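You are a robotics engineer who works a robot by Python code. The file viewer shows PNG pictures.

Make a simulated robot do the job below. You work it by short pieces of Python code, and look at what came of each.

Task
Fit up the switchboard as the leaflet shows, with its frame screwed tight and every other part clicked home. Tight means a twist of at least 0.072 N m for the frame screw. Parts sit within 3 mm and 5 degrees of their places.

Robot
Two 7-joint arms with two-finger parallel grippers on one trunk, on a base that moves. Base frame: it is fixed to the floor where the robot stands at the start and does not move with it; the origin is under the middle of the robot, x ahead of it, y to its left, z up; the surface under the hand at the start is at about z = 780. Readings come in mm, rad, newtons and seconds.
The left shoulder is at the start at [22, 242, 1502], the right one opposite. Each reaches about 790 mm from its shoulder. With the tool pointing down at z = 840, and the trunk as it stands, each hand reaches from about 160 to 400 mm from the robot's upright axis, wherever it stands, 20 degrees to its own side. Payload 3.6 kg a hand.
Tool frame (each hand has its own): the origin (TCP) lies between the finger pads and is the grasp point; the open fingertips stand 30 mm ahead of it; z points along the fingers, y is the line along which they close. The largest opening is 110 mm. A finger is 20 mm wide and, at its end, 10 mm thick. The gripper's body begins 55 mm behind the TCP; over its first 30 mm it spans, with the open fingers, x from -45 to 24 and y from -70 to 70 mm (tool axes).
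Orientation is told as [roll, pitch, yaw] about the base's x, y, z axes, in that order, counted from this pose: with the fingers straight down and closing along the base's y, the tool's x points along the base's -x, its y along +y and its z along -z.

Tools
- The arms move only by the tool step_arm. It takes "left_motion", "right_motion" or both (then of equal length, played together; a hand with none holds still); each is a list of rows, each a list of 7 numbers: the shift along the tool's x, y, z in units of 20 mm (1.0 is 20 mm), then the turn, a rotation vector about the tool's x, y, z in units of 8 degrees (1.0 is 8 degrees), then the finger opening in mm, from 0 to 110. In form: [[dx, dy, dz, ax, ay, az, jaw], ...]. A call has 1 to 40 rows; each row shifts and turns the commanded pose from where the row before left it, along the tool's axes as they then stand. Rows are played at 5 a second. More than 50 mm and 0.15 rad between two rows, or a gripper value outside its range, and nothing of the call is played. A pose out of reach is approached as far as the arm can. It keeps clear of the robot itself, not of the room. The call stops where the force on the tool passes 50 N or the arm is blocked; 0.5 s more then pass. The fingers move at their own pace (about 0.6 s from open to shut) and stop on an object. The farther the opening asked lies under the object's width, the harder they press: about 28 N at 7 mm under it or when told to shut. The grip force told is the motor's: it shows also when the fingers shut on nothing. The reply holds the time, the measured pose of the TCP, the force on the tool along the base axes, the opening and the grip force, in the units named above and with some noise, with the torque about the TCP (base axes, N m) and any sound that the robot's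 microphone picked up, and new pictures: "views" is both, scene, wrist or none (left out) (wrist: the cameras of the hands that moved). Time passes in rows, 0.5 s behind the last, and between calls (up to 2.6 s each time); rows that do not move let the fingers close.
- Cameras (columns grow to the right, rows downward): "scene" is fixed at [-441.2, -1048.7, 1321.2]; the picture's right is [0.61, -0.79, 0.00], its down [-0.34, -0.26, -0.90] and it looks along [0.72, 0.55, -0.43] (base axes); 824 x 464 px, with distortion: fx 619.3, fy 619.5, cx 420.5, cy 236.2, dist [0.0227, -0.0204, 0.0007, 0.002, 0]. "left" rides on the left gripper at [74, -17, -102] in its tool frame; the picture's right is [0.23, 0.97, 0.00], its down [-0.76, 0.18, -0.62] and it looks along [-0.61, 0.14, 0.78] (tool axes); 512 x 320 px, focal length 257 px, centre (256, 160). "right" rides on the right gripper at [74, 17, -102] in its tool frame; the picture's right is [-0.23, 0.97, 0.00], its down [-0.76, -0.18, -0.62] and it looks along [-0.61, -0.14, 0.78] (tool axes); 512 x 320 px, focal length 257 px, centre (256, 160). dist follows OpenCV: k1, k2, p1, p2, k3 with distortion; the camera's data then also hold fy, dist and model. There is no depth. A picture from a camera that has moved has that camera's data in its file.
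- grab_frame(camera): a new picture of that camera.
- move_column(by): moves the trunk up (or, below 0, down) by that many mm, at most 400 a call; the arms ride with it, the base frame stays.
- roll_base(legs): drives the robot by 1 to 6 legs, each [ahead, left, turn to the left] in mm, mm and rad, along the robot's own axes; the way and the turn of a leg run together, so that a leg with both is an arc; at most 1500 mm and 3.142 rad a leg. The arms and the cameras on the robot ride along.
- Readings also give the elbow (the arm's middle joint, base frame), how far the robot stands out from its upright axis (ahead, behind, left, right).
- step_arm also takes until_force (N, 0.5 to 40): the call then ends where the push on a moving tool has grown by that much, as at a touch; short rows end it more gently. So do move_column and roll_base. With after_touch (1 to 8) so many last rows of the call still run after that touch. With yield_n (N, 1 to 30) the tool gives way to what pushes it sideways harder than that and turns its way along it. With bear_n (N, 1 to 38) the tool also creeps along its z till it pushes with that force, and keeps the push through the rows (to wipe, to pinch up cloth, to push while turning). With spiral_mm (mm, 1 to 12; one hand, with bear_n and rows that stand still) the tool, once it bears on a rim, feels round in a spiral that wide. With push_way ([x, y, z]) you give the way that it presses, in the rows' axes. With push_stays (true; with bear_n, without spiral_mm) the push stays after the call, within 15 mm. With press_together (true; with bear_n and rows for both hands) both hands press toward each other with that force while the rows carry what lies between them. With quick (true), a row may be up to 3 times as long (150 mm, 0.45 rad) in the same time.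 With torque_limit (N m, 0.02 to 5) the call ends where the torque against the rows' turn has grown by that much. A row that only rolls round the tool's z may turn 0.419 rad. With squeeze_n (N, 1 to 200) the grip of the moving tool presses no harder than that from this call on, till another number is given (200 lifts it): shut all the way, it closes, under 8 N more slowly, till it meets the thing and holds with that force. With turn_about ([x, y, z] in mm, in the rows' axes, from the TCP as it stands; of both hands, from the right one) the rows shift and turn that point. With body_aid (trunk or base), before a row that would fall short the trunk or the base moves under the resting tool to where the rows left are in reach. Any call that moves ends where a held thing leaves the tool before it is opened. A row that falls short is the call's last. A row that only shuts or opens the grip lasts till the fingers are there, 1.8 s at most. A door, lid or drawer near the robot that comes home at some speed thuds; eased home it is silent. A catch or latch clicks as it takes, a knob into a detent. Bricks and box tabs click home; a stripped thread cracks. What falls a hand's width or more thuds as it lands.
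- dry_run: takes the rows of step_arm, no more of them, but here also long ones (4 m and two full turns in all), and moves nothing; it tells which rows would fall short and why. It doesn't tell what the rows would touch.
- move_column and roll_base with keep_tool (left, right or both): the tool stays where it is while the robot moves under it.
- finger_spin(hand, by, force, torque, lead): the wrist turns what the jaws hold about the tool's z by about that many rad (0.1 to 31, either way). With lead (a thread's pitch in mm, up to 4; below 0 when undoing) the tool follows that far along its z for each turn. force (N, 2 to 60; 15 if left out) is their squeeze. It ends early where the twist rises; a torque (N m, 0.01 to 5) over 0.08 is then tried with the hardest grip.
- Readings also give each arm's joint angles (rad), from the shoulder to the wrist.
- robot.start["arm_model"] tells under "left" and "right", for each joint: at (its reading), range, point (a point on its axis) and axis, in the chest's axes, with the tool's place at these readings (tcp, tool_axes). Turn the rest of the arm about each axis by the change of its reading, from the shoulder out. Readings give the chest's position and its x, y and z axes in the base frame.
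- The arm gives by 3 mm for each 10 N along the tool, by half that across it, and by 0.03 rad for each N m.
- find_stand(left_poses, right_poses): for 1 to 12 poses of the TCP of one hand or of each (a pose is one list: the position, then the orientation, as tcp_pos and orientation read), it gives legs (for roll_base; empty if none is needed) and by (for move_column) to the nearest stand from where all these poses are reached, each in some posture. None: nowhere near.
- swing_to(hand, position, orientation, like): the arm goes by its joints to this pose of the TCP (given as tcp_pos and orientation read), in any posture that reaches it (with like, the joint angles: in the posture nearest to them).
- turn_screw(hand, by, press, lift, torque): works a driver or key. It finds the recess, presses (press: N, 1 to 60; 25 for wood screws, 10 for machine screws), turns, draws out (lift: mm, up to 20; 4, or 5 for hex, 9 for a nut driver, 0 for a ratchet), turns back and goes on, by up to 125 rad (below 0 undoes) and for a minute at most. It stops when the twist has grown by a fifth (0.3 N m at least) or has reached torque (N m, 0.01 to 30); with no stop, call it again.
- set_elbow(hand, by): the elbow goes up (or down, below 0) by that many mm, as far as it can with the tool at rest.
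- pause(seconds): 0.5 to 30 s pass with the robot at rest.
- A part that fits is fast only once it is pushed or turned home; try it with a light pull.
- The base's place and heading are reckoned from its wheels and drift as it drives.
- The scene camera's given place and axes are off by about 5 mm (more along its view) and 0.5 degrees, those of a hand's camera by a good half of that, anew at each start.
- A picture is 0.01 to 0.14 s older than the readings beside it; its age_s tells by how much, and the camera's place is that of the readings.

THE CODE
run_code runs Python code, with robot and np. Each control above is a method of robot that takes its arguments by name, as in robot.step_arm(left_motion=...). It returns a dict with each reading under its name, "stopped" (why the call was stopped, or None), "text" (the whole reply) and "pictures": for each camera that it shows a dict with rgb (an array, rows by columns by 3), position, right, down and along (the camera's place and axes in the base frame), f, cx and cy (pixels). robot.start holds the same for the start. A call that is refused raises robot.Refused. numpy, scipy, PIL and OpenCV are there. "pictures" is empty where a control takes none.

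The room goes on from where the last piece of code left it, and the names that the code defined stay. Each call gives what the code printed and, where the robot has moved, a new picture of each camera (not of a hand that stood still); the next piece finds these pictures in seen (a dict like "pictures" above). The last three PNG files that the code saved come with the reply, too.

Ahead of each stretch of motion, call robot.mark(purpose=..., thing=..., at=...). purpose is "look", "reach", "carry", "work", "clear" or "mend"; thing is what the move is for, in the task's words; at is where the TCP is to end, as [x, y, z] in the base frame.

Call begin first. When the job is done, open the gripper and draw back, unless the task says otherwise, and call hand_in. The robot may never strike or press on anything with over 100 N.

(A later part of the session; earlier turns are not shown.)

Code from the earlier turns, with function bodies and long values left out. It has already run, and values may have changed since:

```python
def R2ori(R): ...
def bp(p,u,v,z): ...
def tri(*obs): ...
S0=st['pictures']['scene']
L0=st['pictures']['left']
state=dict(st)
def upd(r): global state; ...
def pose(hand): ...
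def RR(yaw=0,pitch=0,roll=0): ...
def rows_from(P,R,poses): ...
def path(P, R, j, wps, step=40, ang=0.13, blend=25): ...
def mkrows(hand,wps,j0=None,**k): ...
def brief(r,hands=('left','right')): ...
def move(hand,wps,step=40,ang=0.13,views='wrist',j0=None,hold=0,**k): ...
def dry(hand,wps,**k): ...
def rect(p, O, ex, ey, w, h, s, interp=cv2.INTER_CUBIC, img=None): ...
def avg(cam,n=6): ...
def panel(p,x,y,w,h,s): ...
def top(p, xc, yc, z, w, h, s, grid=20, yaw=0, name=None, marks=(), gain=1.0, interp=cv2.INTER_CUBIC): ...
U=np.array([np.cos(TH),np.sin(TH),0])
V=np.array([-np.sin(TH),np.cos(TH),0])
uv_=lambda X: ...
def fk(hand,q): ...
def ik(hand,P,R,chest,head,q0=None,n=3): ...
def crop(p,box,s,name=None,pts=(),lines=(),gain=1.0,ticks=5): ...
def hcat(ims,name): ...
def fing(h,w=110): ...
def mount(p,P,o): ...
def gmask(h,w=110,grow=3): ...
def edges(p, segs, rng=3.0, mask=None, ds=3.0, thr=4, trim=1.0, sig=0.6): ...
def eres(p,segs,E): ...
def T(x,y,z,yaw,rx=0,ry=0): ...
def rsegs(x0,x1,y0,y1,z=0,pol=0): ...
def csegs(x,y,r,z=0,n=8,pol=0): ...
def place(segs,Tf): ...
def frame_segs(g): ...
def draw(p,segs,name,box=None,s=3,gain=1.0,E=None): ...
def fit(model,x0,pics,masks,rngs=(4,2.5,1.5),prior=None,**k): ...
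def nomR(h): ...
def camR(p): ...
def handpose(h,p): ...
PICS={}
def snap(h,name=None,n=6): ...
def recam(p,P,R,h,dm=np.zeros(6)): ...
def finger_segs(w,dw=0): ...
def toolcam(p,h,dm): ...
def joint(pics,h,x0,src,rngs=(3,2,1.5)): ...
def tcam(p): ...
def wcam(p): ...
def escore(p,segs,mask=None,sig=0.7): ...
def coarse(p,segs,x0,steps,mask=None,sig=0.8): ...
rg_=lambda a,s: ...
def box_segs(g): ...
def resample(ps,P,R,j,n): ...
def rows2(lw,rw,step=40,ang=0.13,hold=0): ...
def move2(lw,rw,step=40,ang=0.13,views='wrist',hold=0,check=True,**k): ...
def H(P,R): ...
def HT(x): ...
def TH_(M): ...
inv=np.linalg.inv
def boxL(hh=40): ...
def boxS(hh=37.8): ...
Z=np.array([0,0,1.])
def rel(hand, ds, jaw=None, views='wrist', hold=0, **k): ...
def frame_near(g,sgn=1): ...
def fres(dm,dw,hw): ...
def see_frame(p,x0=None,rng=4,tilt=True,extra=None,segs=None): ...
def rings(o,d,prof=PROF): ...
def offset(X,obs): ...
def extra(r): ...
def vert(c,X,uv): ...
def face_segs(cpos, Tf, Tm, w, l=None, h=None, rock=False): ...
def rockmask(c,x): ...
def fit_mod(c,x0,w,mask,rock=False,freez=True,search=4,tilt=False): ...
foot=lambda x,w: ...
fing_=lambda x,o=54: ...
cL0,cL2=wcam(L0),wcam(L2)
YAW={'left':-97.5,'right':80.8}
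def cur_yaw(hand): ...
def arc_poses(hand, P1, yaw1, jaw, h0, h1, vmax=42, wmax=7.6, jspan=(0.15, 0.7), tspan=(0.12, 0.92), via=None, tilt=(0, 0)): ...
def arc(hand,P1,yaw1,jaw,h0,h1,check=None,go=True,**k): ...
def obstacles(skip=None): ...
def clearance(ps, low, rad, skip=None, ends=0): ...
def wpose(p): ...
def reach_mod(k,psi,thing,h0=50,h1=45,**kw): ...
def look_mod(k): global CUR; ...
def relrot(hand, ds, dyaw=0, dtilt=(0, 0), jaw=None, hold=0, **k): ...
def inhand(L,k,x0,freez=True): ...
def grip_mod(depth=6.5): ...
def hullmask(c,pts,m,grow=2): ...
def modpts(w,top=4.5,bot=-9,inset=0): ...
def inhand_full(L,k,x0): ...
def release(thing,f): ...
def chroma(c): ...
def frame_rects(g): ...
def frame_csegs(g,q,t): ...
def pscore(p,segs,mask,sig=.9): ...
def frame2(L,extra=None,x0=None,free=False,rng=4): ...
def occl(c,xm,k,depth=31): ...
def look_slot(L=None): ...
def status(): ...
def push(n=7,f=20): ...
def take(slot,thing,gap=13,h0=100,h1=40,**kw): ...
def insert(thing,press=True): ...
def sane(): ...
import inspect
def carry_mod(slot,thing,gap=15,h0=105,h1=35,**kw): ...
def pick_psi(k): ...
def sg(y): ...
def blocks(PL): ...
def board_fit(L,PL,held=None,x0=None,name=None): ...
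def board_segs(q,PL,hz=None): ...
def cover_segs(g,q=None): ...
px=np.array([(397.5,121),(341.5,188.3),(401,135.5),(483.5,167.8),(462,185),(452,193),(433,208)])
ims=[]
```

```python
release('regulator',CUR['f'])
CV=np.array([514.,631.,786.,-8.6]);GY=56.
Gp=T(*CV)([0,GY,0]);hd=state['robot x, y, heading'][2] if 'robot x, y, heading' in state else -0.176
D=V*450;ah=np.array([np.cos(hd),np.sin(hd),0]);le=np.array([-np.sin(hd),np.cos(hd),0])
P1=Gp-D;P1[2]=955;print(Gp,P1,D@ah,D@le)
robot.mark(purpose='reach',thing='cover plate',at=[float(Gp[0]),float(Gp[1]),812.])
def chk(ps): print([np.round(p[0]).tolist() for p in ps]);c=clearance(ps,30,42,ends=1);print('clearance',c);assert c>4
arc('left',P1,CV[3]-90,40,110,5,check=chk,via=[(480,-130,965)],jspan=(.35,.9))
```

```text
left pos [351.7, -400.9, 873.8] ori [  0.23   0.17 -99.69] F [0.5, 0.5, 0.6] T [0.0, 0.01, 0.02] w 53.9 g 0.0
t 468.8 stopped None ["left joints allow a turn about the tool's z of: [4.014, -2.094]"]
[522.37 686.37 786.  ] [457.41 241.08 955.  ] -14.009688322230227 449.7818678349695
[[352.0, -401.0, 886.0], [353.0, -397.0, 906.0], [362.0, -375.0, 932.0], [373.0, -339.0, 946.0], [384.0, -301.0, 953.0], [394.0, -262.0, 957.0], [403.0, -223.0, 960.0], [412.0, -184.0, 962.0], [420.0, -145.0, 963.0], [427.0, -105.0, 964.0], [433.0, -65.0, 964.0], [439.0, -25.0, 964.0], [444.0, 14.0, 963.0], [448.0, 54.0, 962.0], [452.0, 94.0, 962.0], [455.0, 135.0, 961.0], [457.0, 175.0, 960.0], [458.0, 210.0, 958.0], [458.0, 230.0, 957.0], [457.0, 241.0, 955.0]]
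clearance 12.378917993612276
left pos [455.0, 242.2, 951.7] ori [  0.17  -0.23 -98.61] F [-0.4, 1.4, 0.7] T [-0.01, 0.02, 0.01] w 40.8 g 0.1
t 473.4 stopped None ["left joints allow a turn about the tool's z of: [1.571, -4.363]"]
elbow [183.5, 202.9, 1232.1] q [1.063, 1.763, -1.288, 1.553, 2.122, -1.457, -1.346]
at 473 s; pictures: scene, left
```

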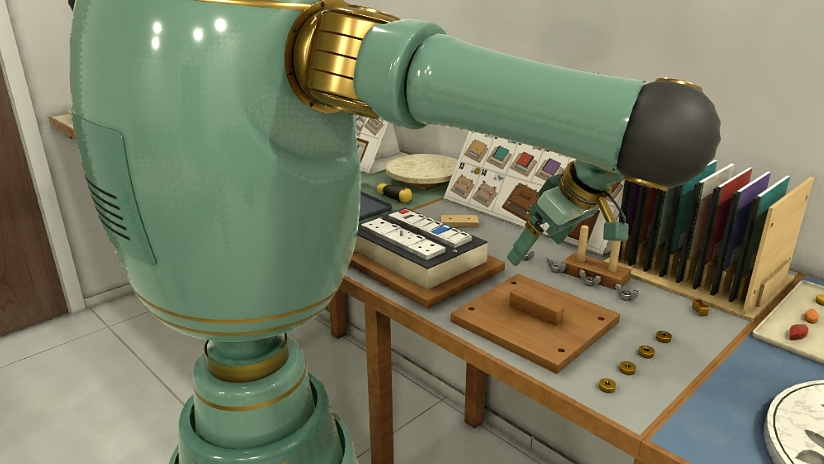

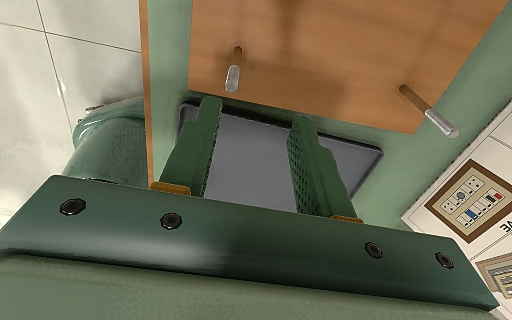

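```python
PICS['Lpre']=snap('left');PICS['Rboard']=snap('right');Sboard=avg('scene',8)
P,R=pose('right');tips=[P+R@np.array([x,y,30]) for x in(-10,10) for y in(-60,-50,50,60)];print('lowest right tip',min(t[2] for t in tips))
crop(PICS['Lpre'],(400,130,512,260),8,'a.png',ticks=20)
assert min(t[2] for t in tips)>880
r=upd(robot.roll_base(legs=[[float(D@ah),float(D@le),0.]]));print(r['text'])
```

```text
lowest right tip 884.9596261084214
time_s: 476.7
left_tcp_pos: [516.0, 682.4, 951.8]
left_orientation: [0.003, -0.001, -1.719]
left_ft_force: [0.6, -0.4, 0.4]
left_wrist_torque: [0.01, 0.0, 0.02]
left_grip_width: 40.8
left_grip_force: 0.2
left_joint angles: [1.063, 1.763, -1.286, 1.555, 2.121, -1.457, -1.342]
left_elbow: [241.0, 643.0, 1235.5]
right_tcp_pos: [431.7, -230.5, 915.3]
right_orientation: [0.003, -0.522, 1.413]
right_ft_force: [0.1, 0.5, 0.7]
right_wrist_torque: [0.03, -0.01, 0.01]
right_grip_width: 99.9
right_grip_force: 0.1
right_joint angles: [1.353, 1.333, -1.618, 2.054, 2.079, -1.117, -0.728]
right_elbow: [175.3, -449.8, 1173.4]
trunk travel left (down, up): [-324.0, 439.0]
robot x, y, heading: [103.7, 101.6, -0.166]
stands out: [442.0, 302.0, 739.0, 605.0]
chest position: [152.6, 96.9, 1210.1]
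chest axes: [[0.9777, -0.1669, -0.1273], [0.1683, 0.9857, 0.0002], [0.1255, -0.0216, 0.9919]]
at 477 s; pictures: scene, right, left, a.png
```

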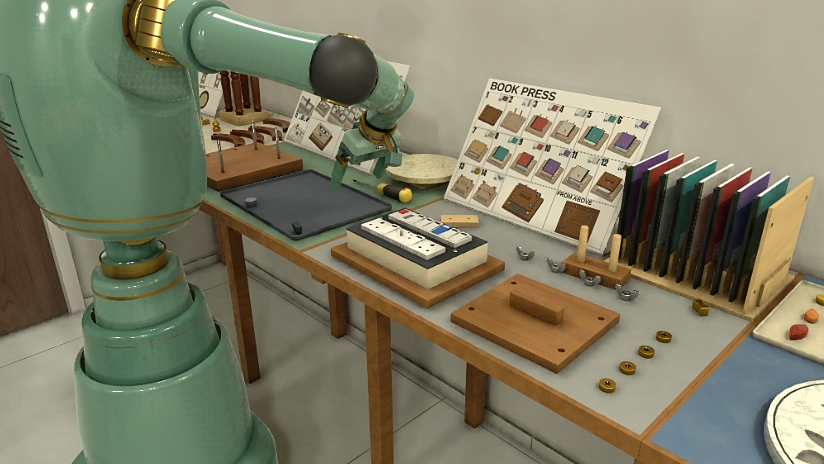

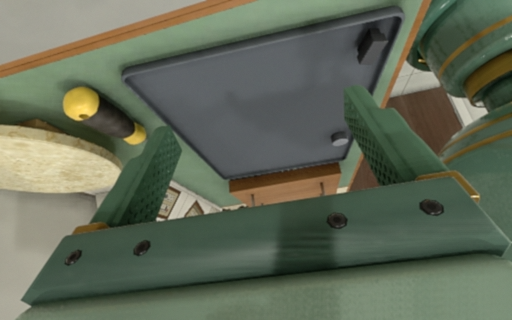

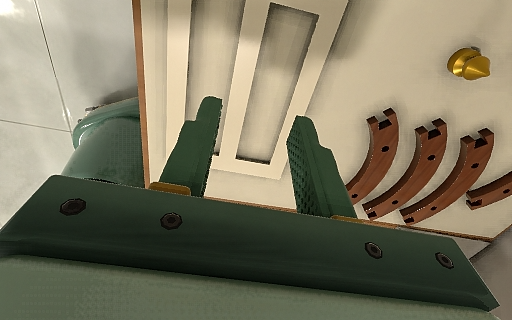

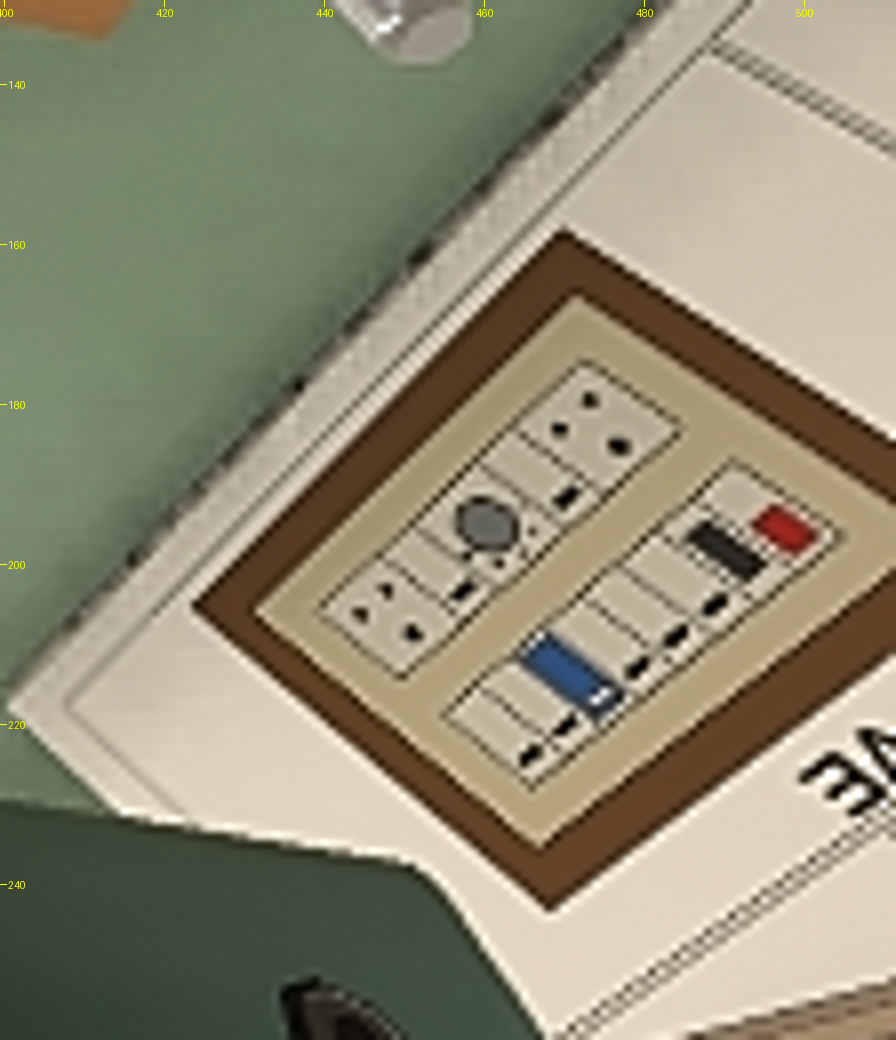

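```python
Lc=snap('left','Lc');PICS['Rtray']=snap('right');Sclear=avg('scene',8);c=wcam(Lc)
CG=np.array([226,154.6,181,11.2,56.6])
m=gmask('left',Lc['w']+1,3)
x=coarse(c,cover_segs(CG),CV,[rg_(12,2),rg_(12,2),[0],rg_(2,1)],m);print(x)
x=fit(lambda y,i:place(cover_segs(CG),T(*y)),x,[c],[m],rngs=(2.5,1.5,1.2),ds=3,thr=2);print(x)
draw(c,place(cover_segs(CG),T(*x)),'a.png',(130,0,370,210),6)
crop(c,(130,0,370,210),6,'b.png',ticks=20)
crop(Sclear,(320,185,520,320),7,'c.png',ticks=20)
```

```text
[502.  639.  786.   -7.6]
n [352] median res 0.3
[501.62 639.39 789.29  -7.78]
at 477 s; pictures: a.png, b.png, c.png
```

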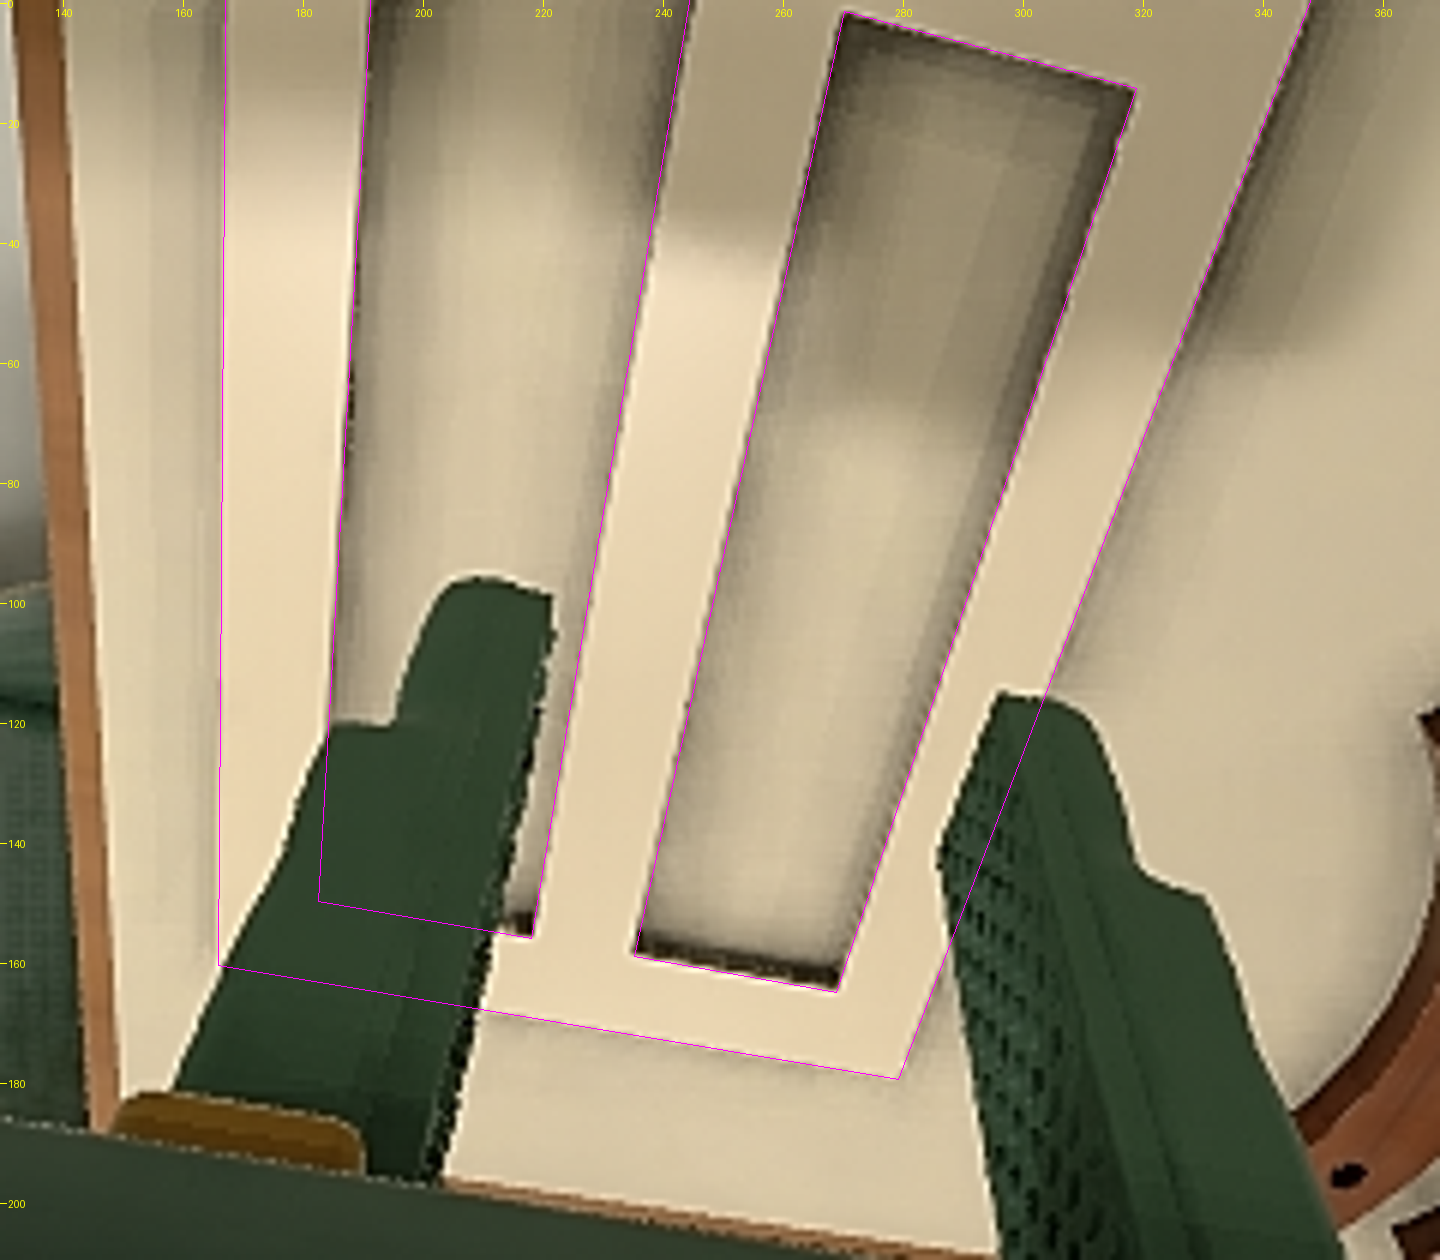

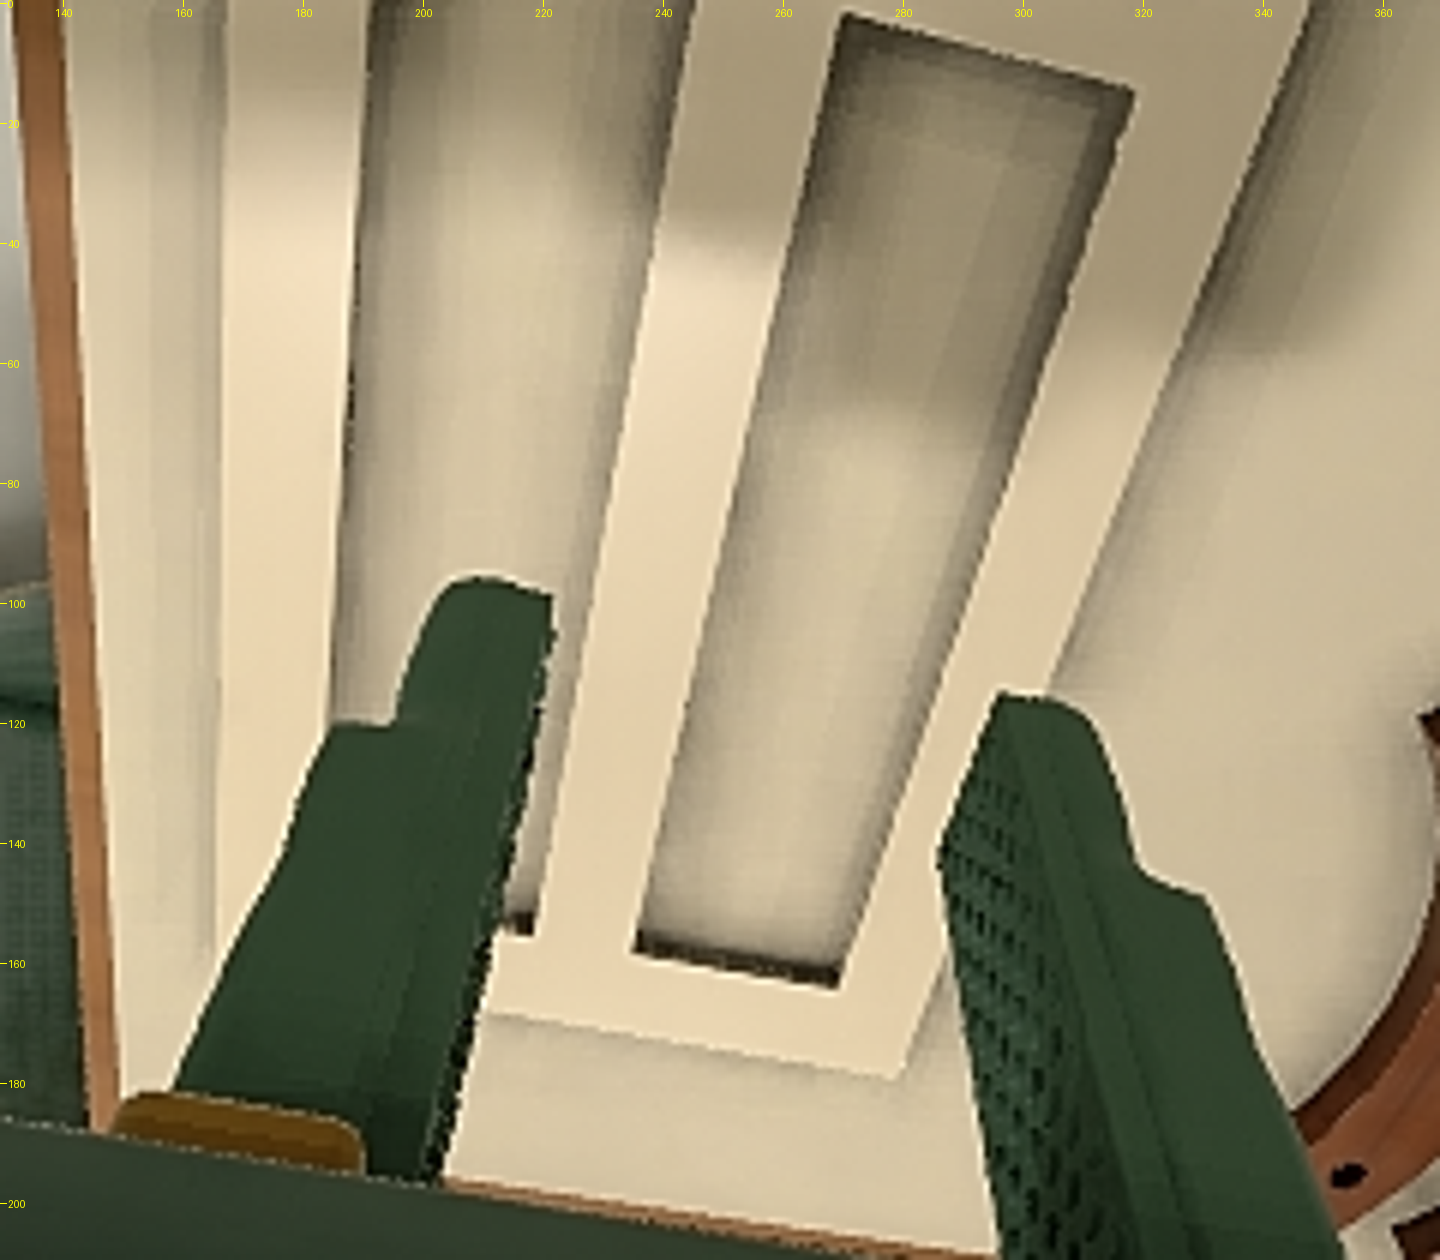

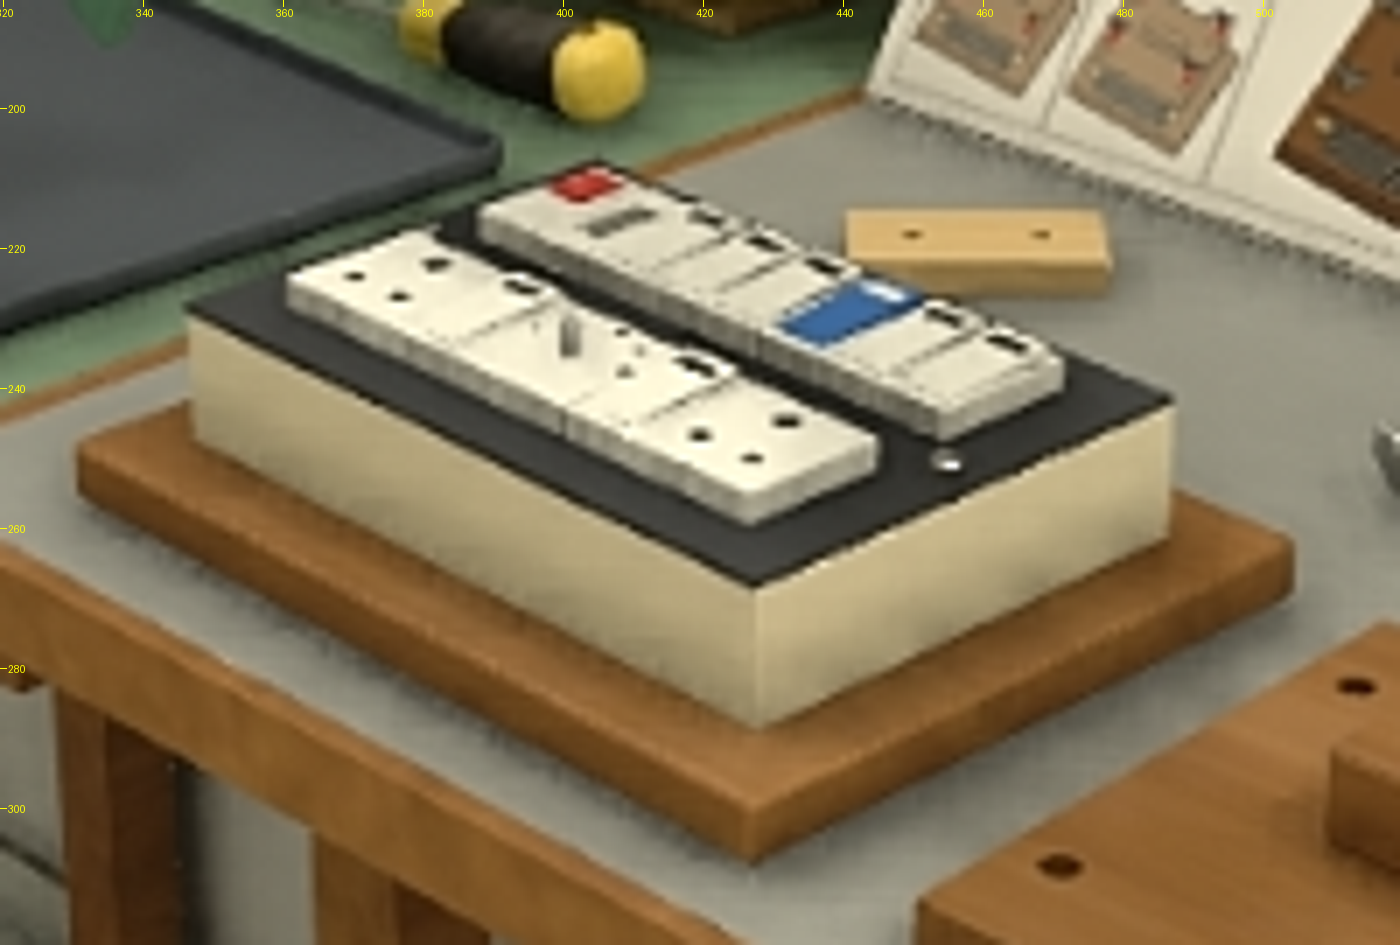

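```python
CV=x.copy();Gp=T(*CV)([0,GY,0]);print(Gp)
robot.mark(purpose='reach',thing='cover plate',at=[float(Gp[0]),float(Gp[1]),813.])
P,R=pose('left');Rg=RR(CV[3]-90)
r=move('left',[(np.r_[Gp[:2]*.7+P[:2]*.3,920],Rg,40,32),(np.r_[Gp[:2],850],Rg,40,36),(np.r_[Gp[:2],830],Rg,40,12)],views='none',hold=1);YAW['left']=CV[3]-90
Lc2=snap('left','Lc2');c=wcam(Lc2);m=gmask('left',Lc2['w']+1,3)
x=coarse(c,cover_segs(CG),CV,[rg_(4,1),rg_(4,1),rg_(3,1.5),[0]],m);print(x)
x=fit(lambda y,i:place(cover_segs(CG),T(*y)),x,[c],[m],rngs=(2.5,1.5,1.2),ds=2,thr=2);print(x,x[:3]-pose('left')[0])
draw(c,place(cover_segs(CG),T(*x)),'a.png',(100,0,440,230),4)
crop(c,(100,0,440,230),4,'b.png',ticks=20)
```

```text
[509.2  694.88 789.29]
left pos [509.2, 695.5, 829.4] ori [  0.23  -0.17 -97.86] F [-0.6, -0.7, -0.1] T [-0.01, -0.04, 0.01] w 40.8 g 0.1
t 478.5 stopped None ["left joints allow a turn about the tool's z of: [1.396, -4.538]"]
[502.62 639.39 787.79  -7.78]
n [349] median res 0.45
[502.33 639.73 788.19  -7.6 ] [ -6.87 -55.77 -41.21]
at 479 s; pictures: scene, left, a.png, b.png
```

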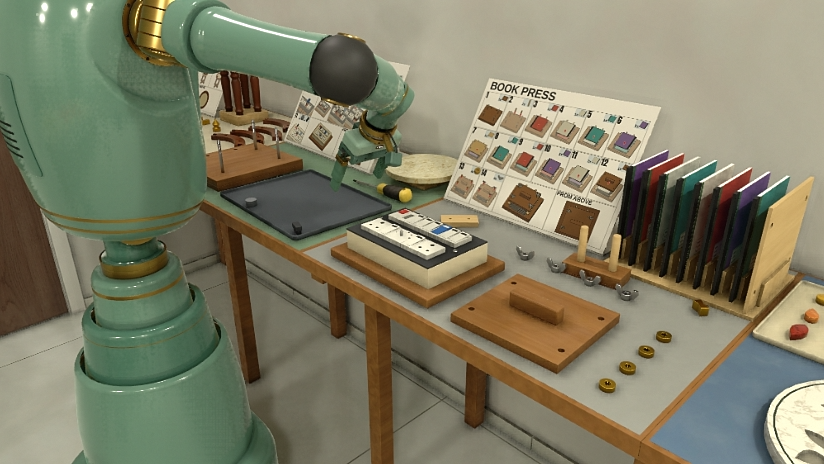

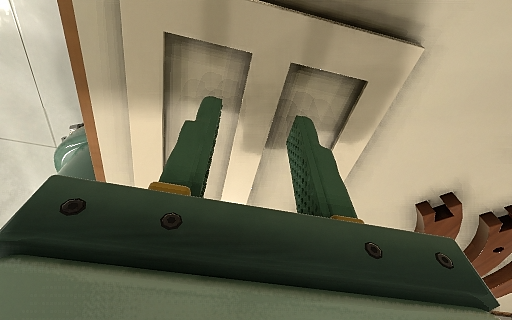

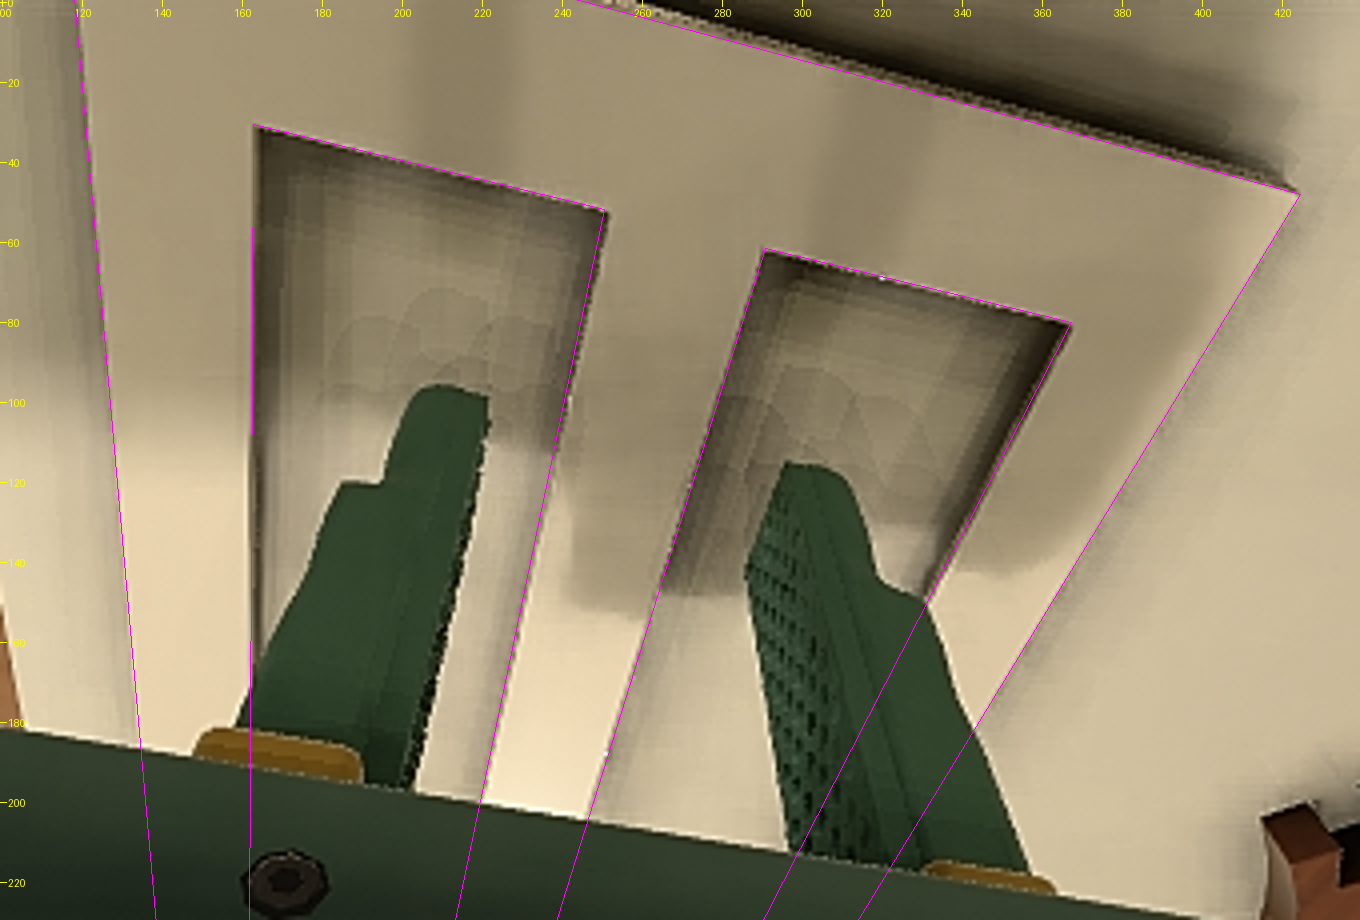

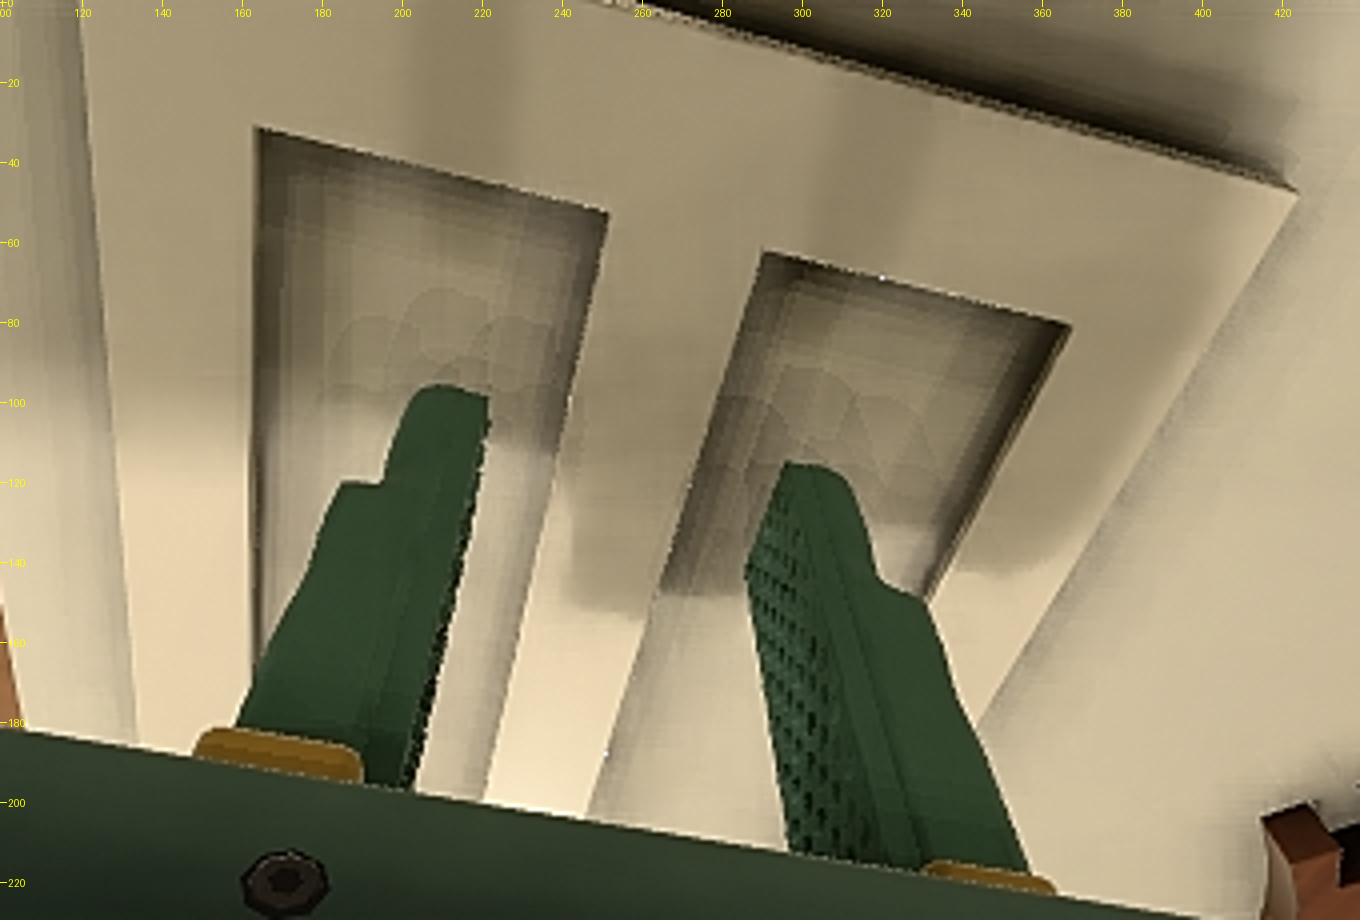

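```python
c1_,c2_=wcam(Lc),wcam(Lc2);ms=[gmask('left',42,3)]*2
def cs(g):
    Lo,Wo,Lw,ww=g;xi,xo=33.9-ww/2,33.9+ww/2;s=[]
    def rc(x0,x1,y0,y1,pol): 
        p=[(x0,y0,0),(x1,y0,0),(x1,y1,0),(x0,y1,0)];return [(p[i],p[(i+1)%4],pol) for i in range(4)]
    return rc(-Wo/2,Wo/2,-Lo/2,Lo/2,0)+rc(xi,xo,-Lw/2,Lw/2,0)+rc(-xo,-xi,-Lw/2,Lw/2,0)
y=fit(lambda y,i:place(cs(y[8:]),T(*y[4*i:4*i+4])),[*CV,*x,227,154.6,181,45.6],[c1_,c2_],ms,rngs=(2,1.5,1.2),ds=2,thr=2);print(y)
hcat([crop(c2_,(335,70,375,130),14,gain=1.5),crop(c2_,(150,20,180,80),14,gain=1.5),crop(c2_,(395,30,430,65),14,gain=1.5)],'a.png')
hcat([crop(c1_,(230,148,280,185),14,gain=1.5),crop(S0,(115,135,210,170),9,gain=1)],'b.png')
draw(c2_,place(cs(y[8:]),T(*y[4:8])),'c.png',(230,0,430,130),7,gain=1.3)
```

```text
n [537, 352] median res 0.11
[501.56 639.17 788.1   -7.88 502.3  639.29 787.45  -7.78 227.24 155.23
 180.96  46.55]
at 479 s; pictures: a.png, b.png, c.png
```

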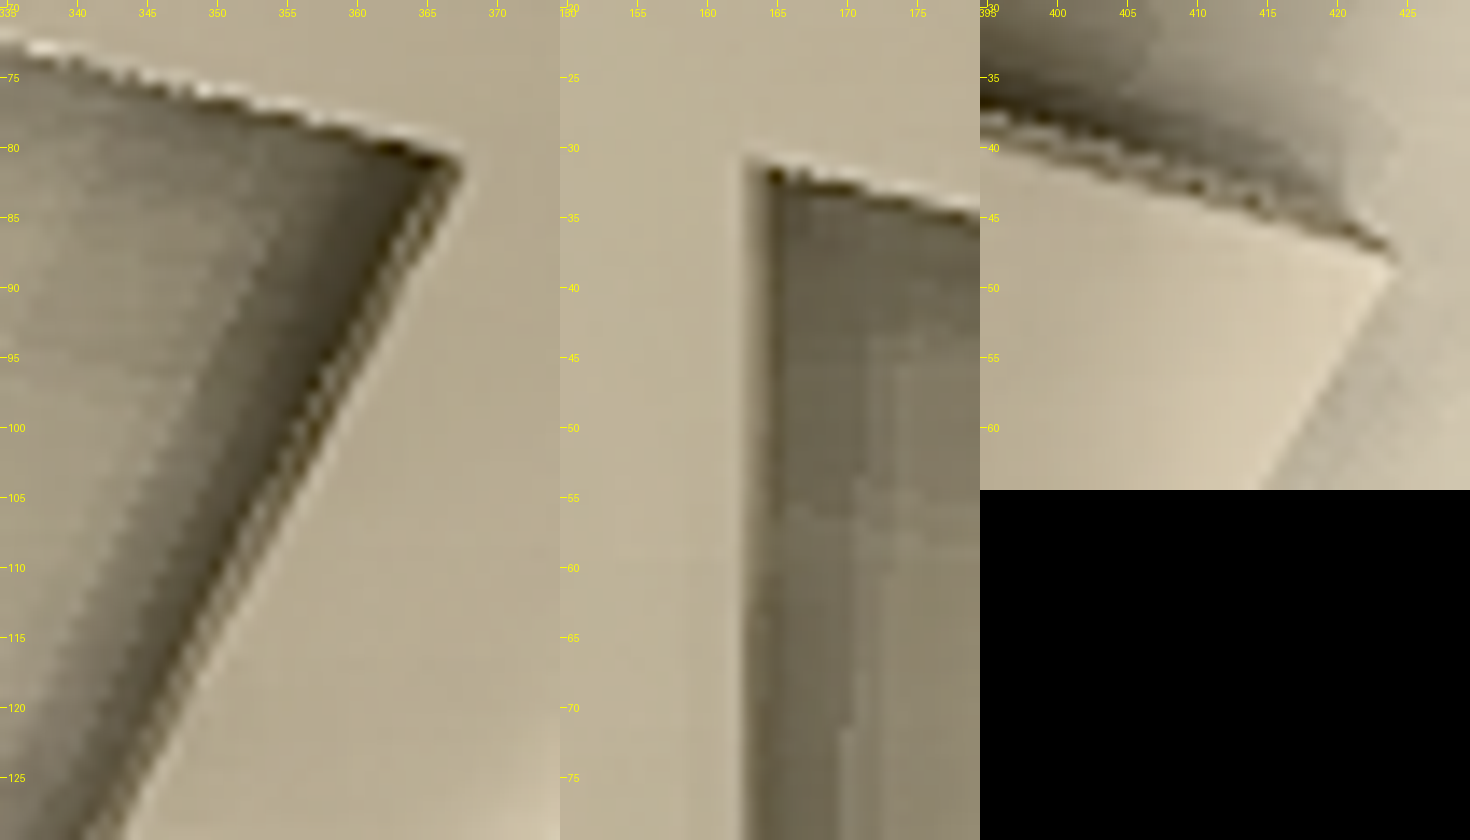

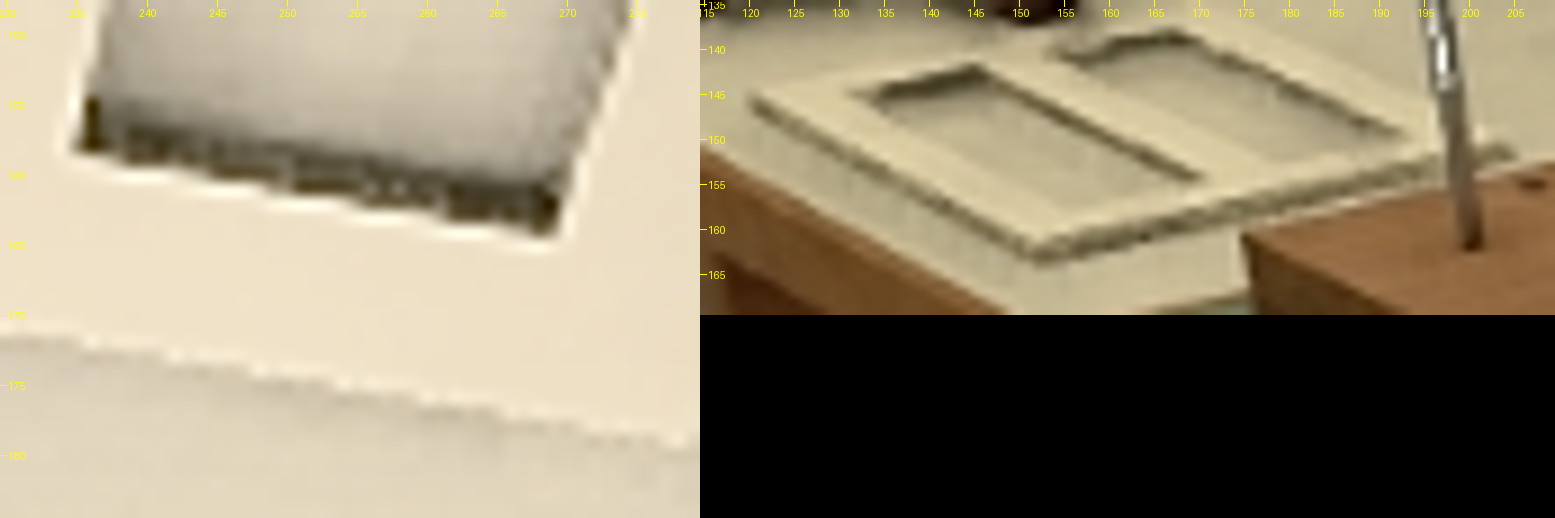

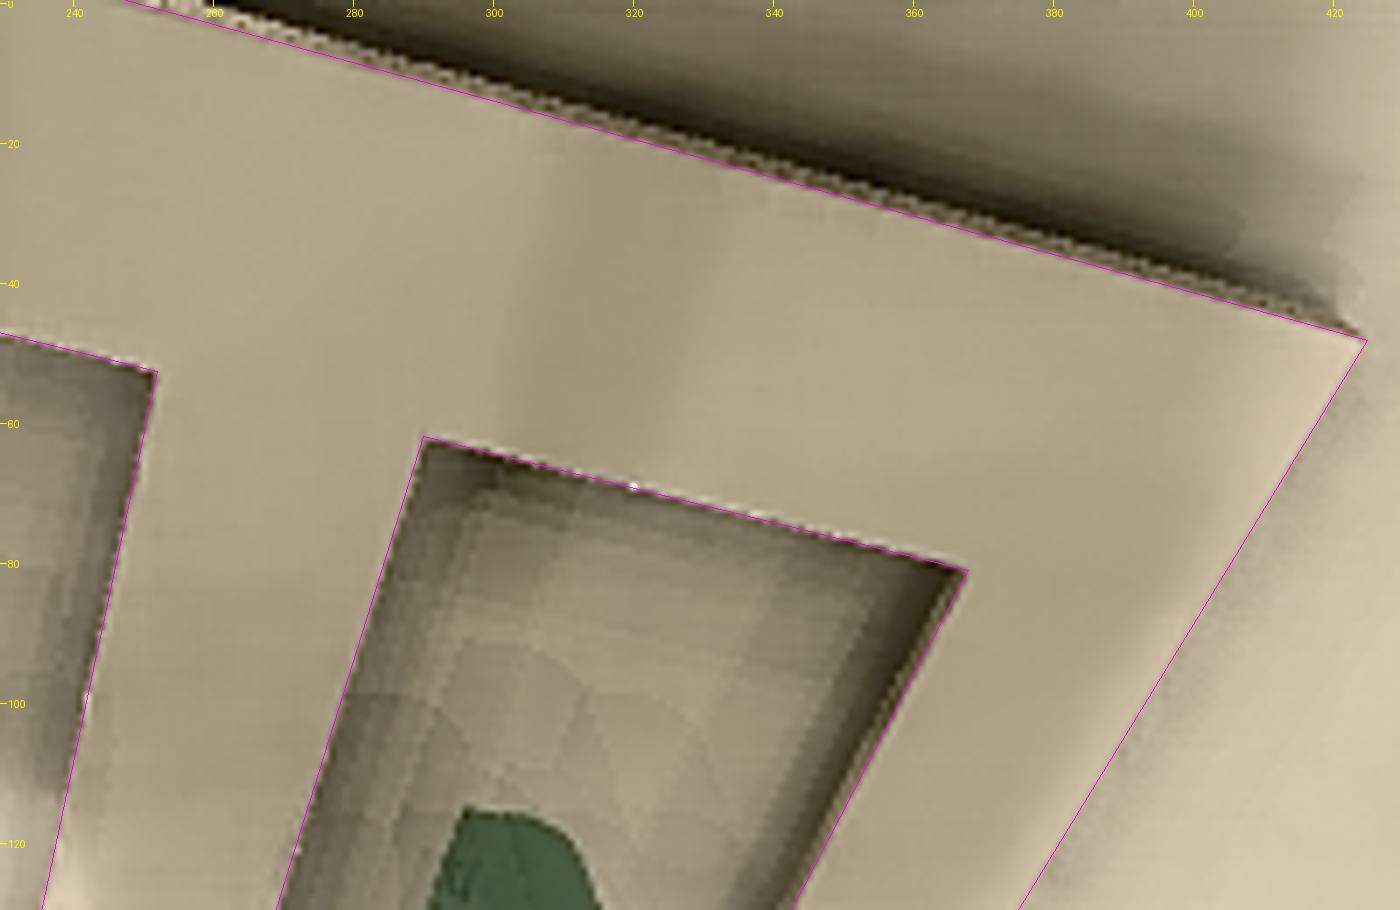

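```python
CGm=np.array(y[8:]);CS=cs(CGm);x=y[4:8].copy();P,R=wpose(Lc2)
d=T(*x)([0,GY,0])-P;dz=d[2]+30-4.4;d[2]=0;dy=((x[3]-90-np.degrees(R2ori(R)[2]))+180)%360-180;print(d,dz,dy)
r=relrot('left',[d+Z*dz*.3,Z*dz*.3,Z*dz*.25,Z*dz*.15],dy,jaw=36,until_force=4);assert not r['stopped']
def cover_inhand(L,x0,tilt=True,name=None):
    c=tcam(L);m=gmask('left',L['w']+1,3);x0=np.array(x0,float)
    if tilt: y=fit(lambda y,i:place(CS,T(*y)),x0,[c],[m],rngs=(3,2,1.5,1.2),ds=2,thr=2)
    else: y=np.r_[fit(lambda y,i:place(CS,T(*y,*x0[4:])),x0[:4],[c],[m],rngs=(3,2,1.5,1.2),ds=2,thr=2),x0[4:]]
    if name: draw(c,place(CS,T(*y)),name,(90,0,460,230),4,gain=1.2)
    return y
Lg0=snap('left');Pn,Rn=wpose(Lg0)
x0=TH_(inv(H(T(*x)([0,GY,0])+Z*(30-4.4),Rn))@HT(x));ih0=cover_inhand(Lg0,x0,False,'a.png');print(x0,ih0,'grip point in tool',T(*ih0)([0,GY,0]))
```

```text
[ 0.68 -0.73  0.  ] -16.347053176408643 0.04716446023002163
left pos [510.3, 693.8, 814.7] ori [  0.23  -0.17 -97.86] F [0.3, -1.0, -0.3] T [0.01, 0.01, 0.01] w 35.8 g 0.0
t 479.8 stopped None ["left joints allow a turn about the tool's z of: [1.396, -4.538]"]
n [341] median res 0.12
[ -55.92    0.02   25.77   89.89 -179.83   -0.19] [ -55.01    0.04   25.99   89.97 -179.83   -0.19] grip point in tool [ 0.99  0.01 25.82]
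at 480 s; pictures: scene, left, a.png
```

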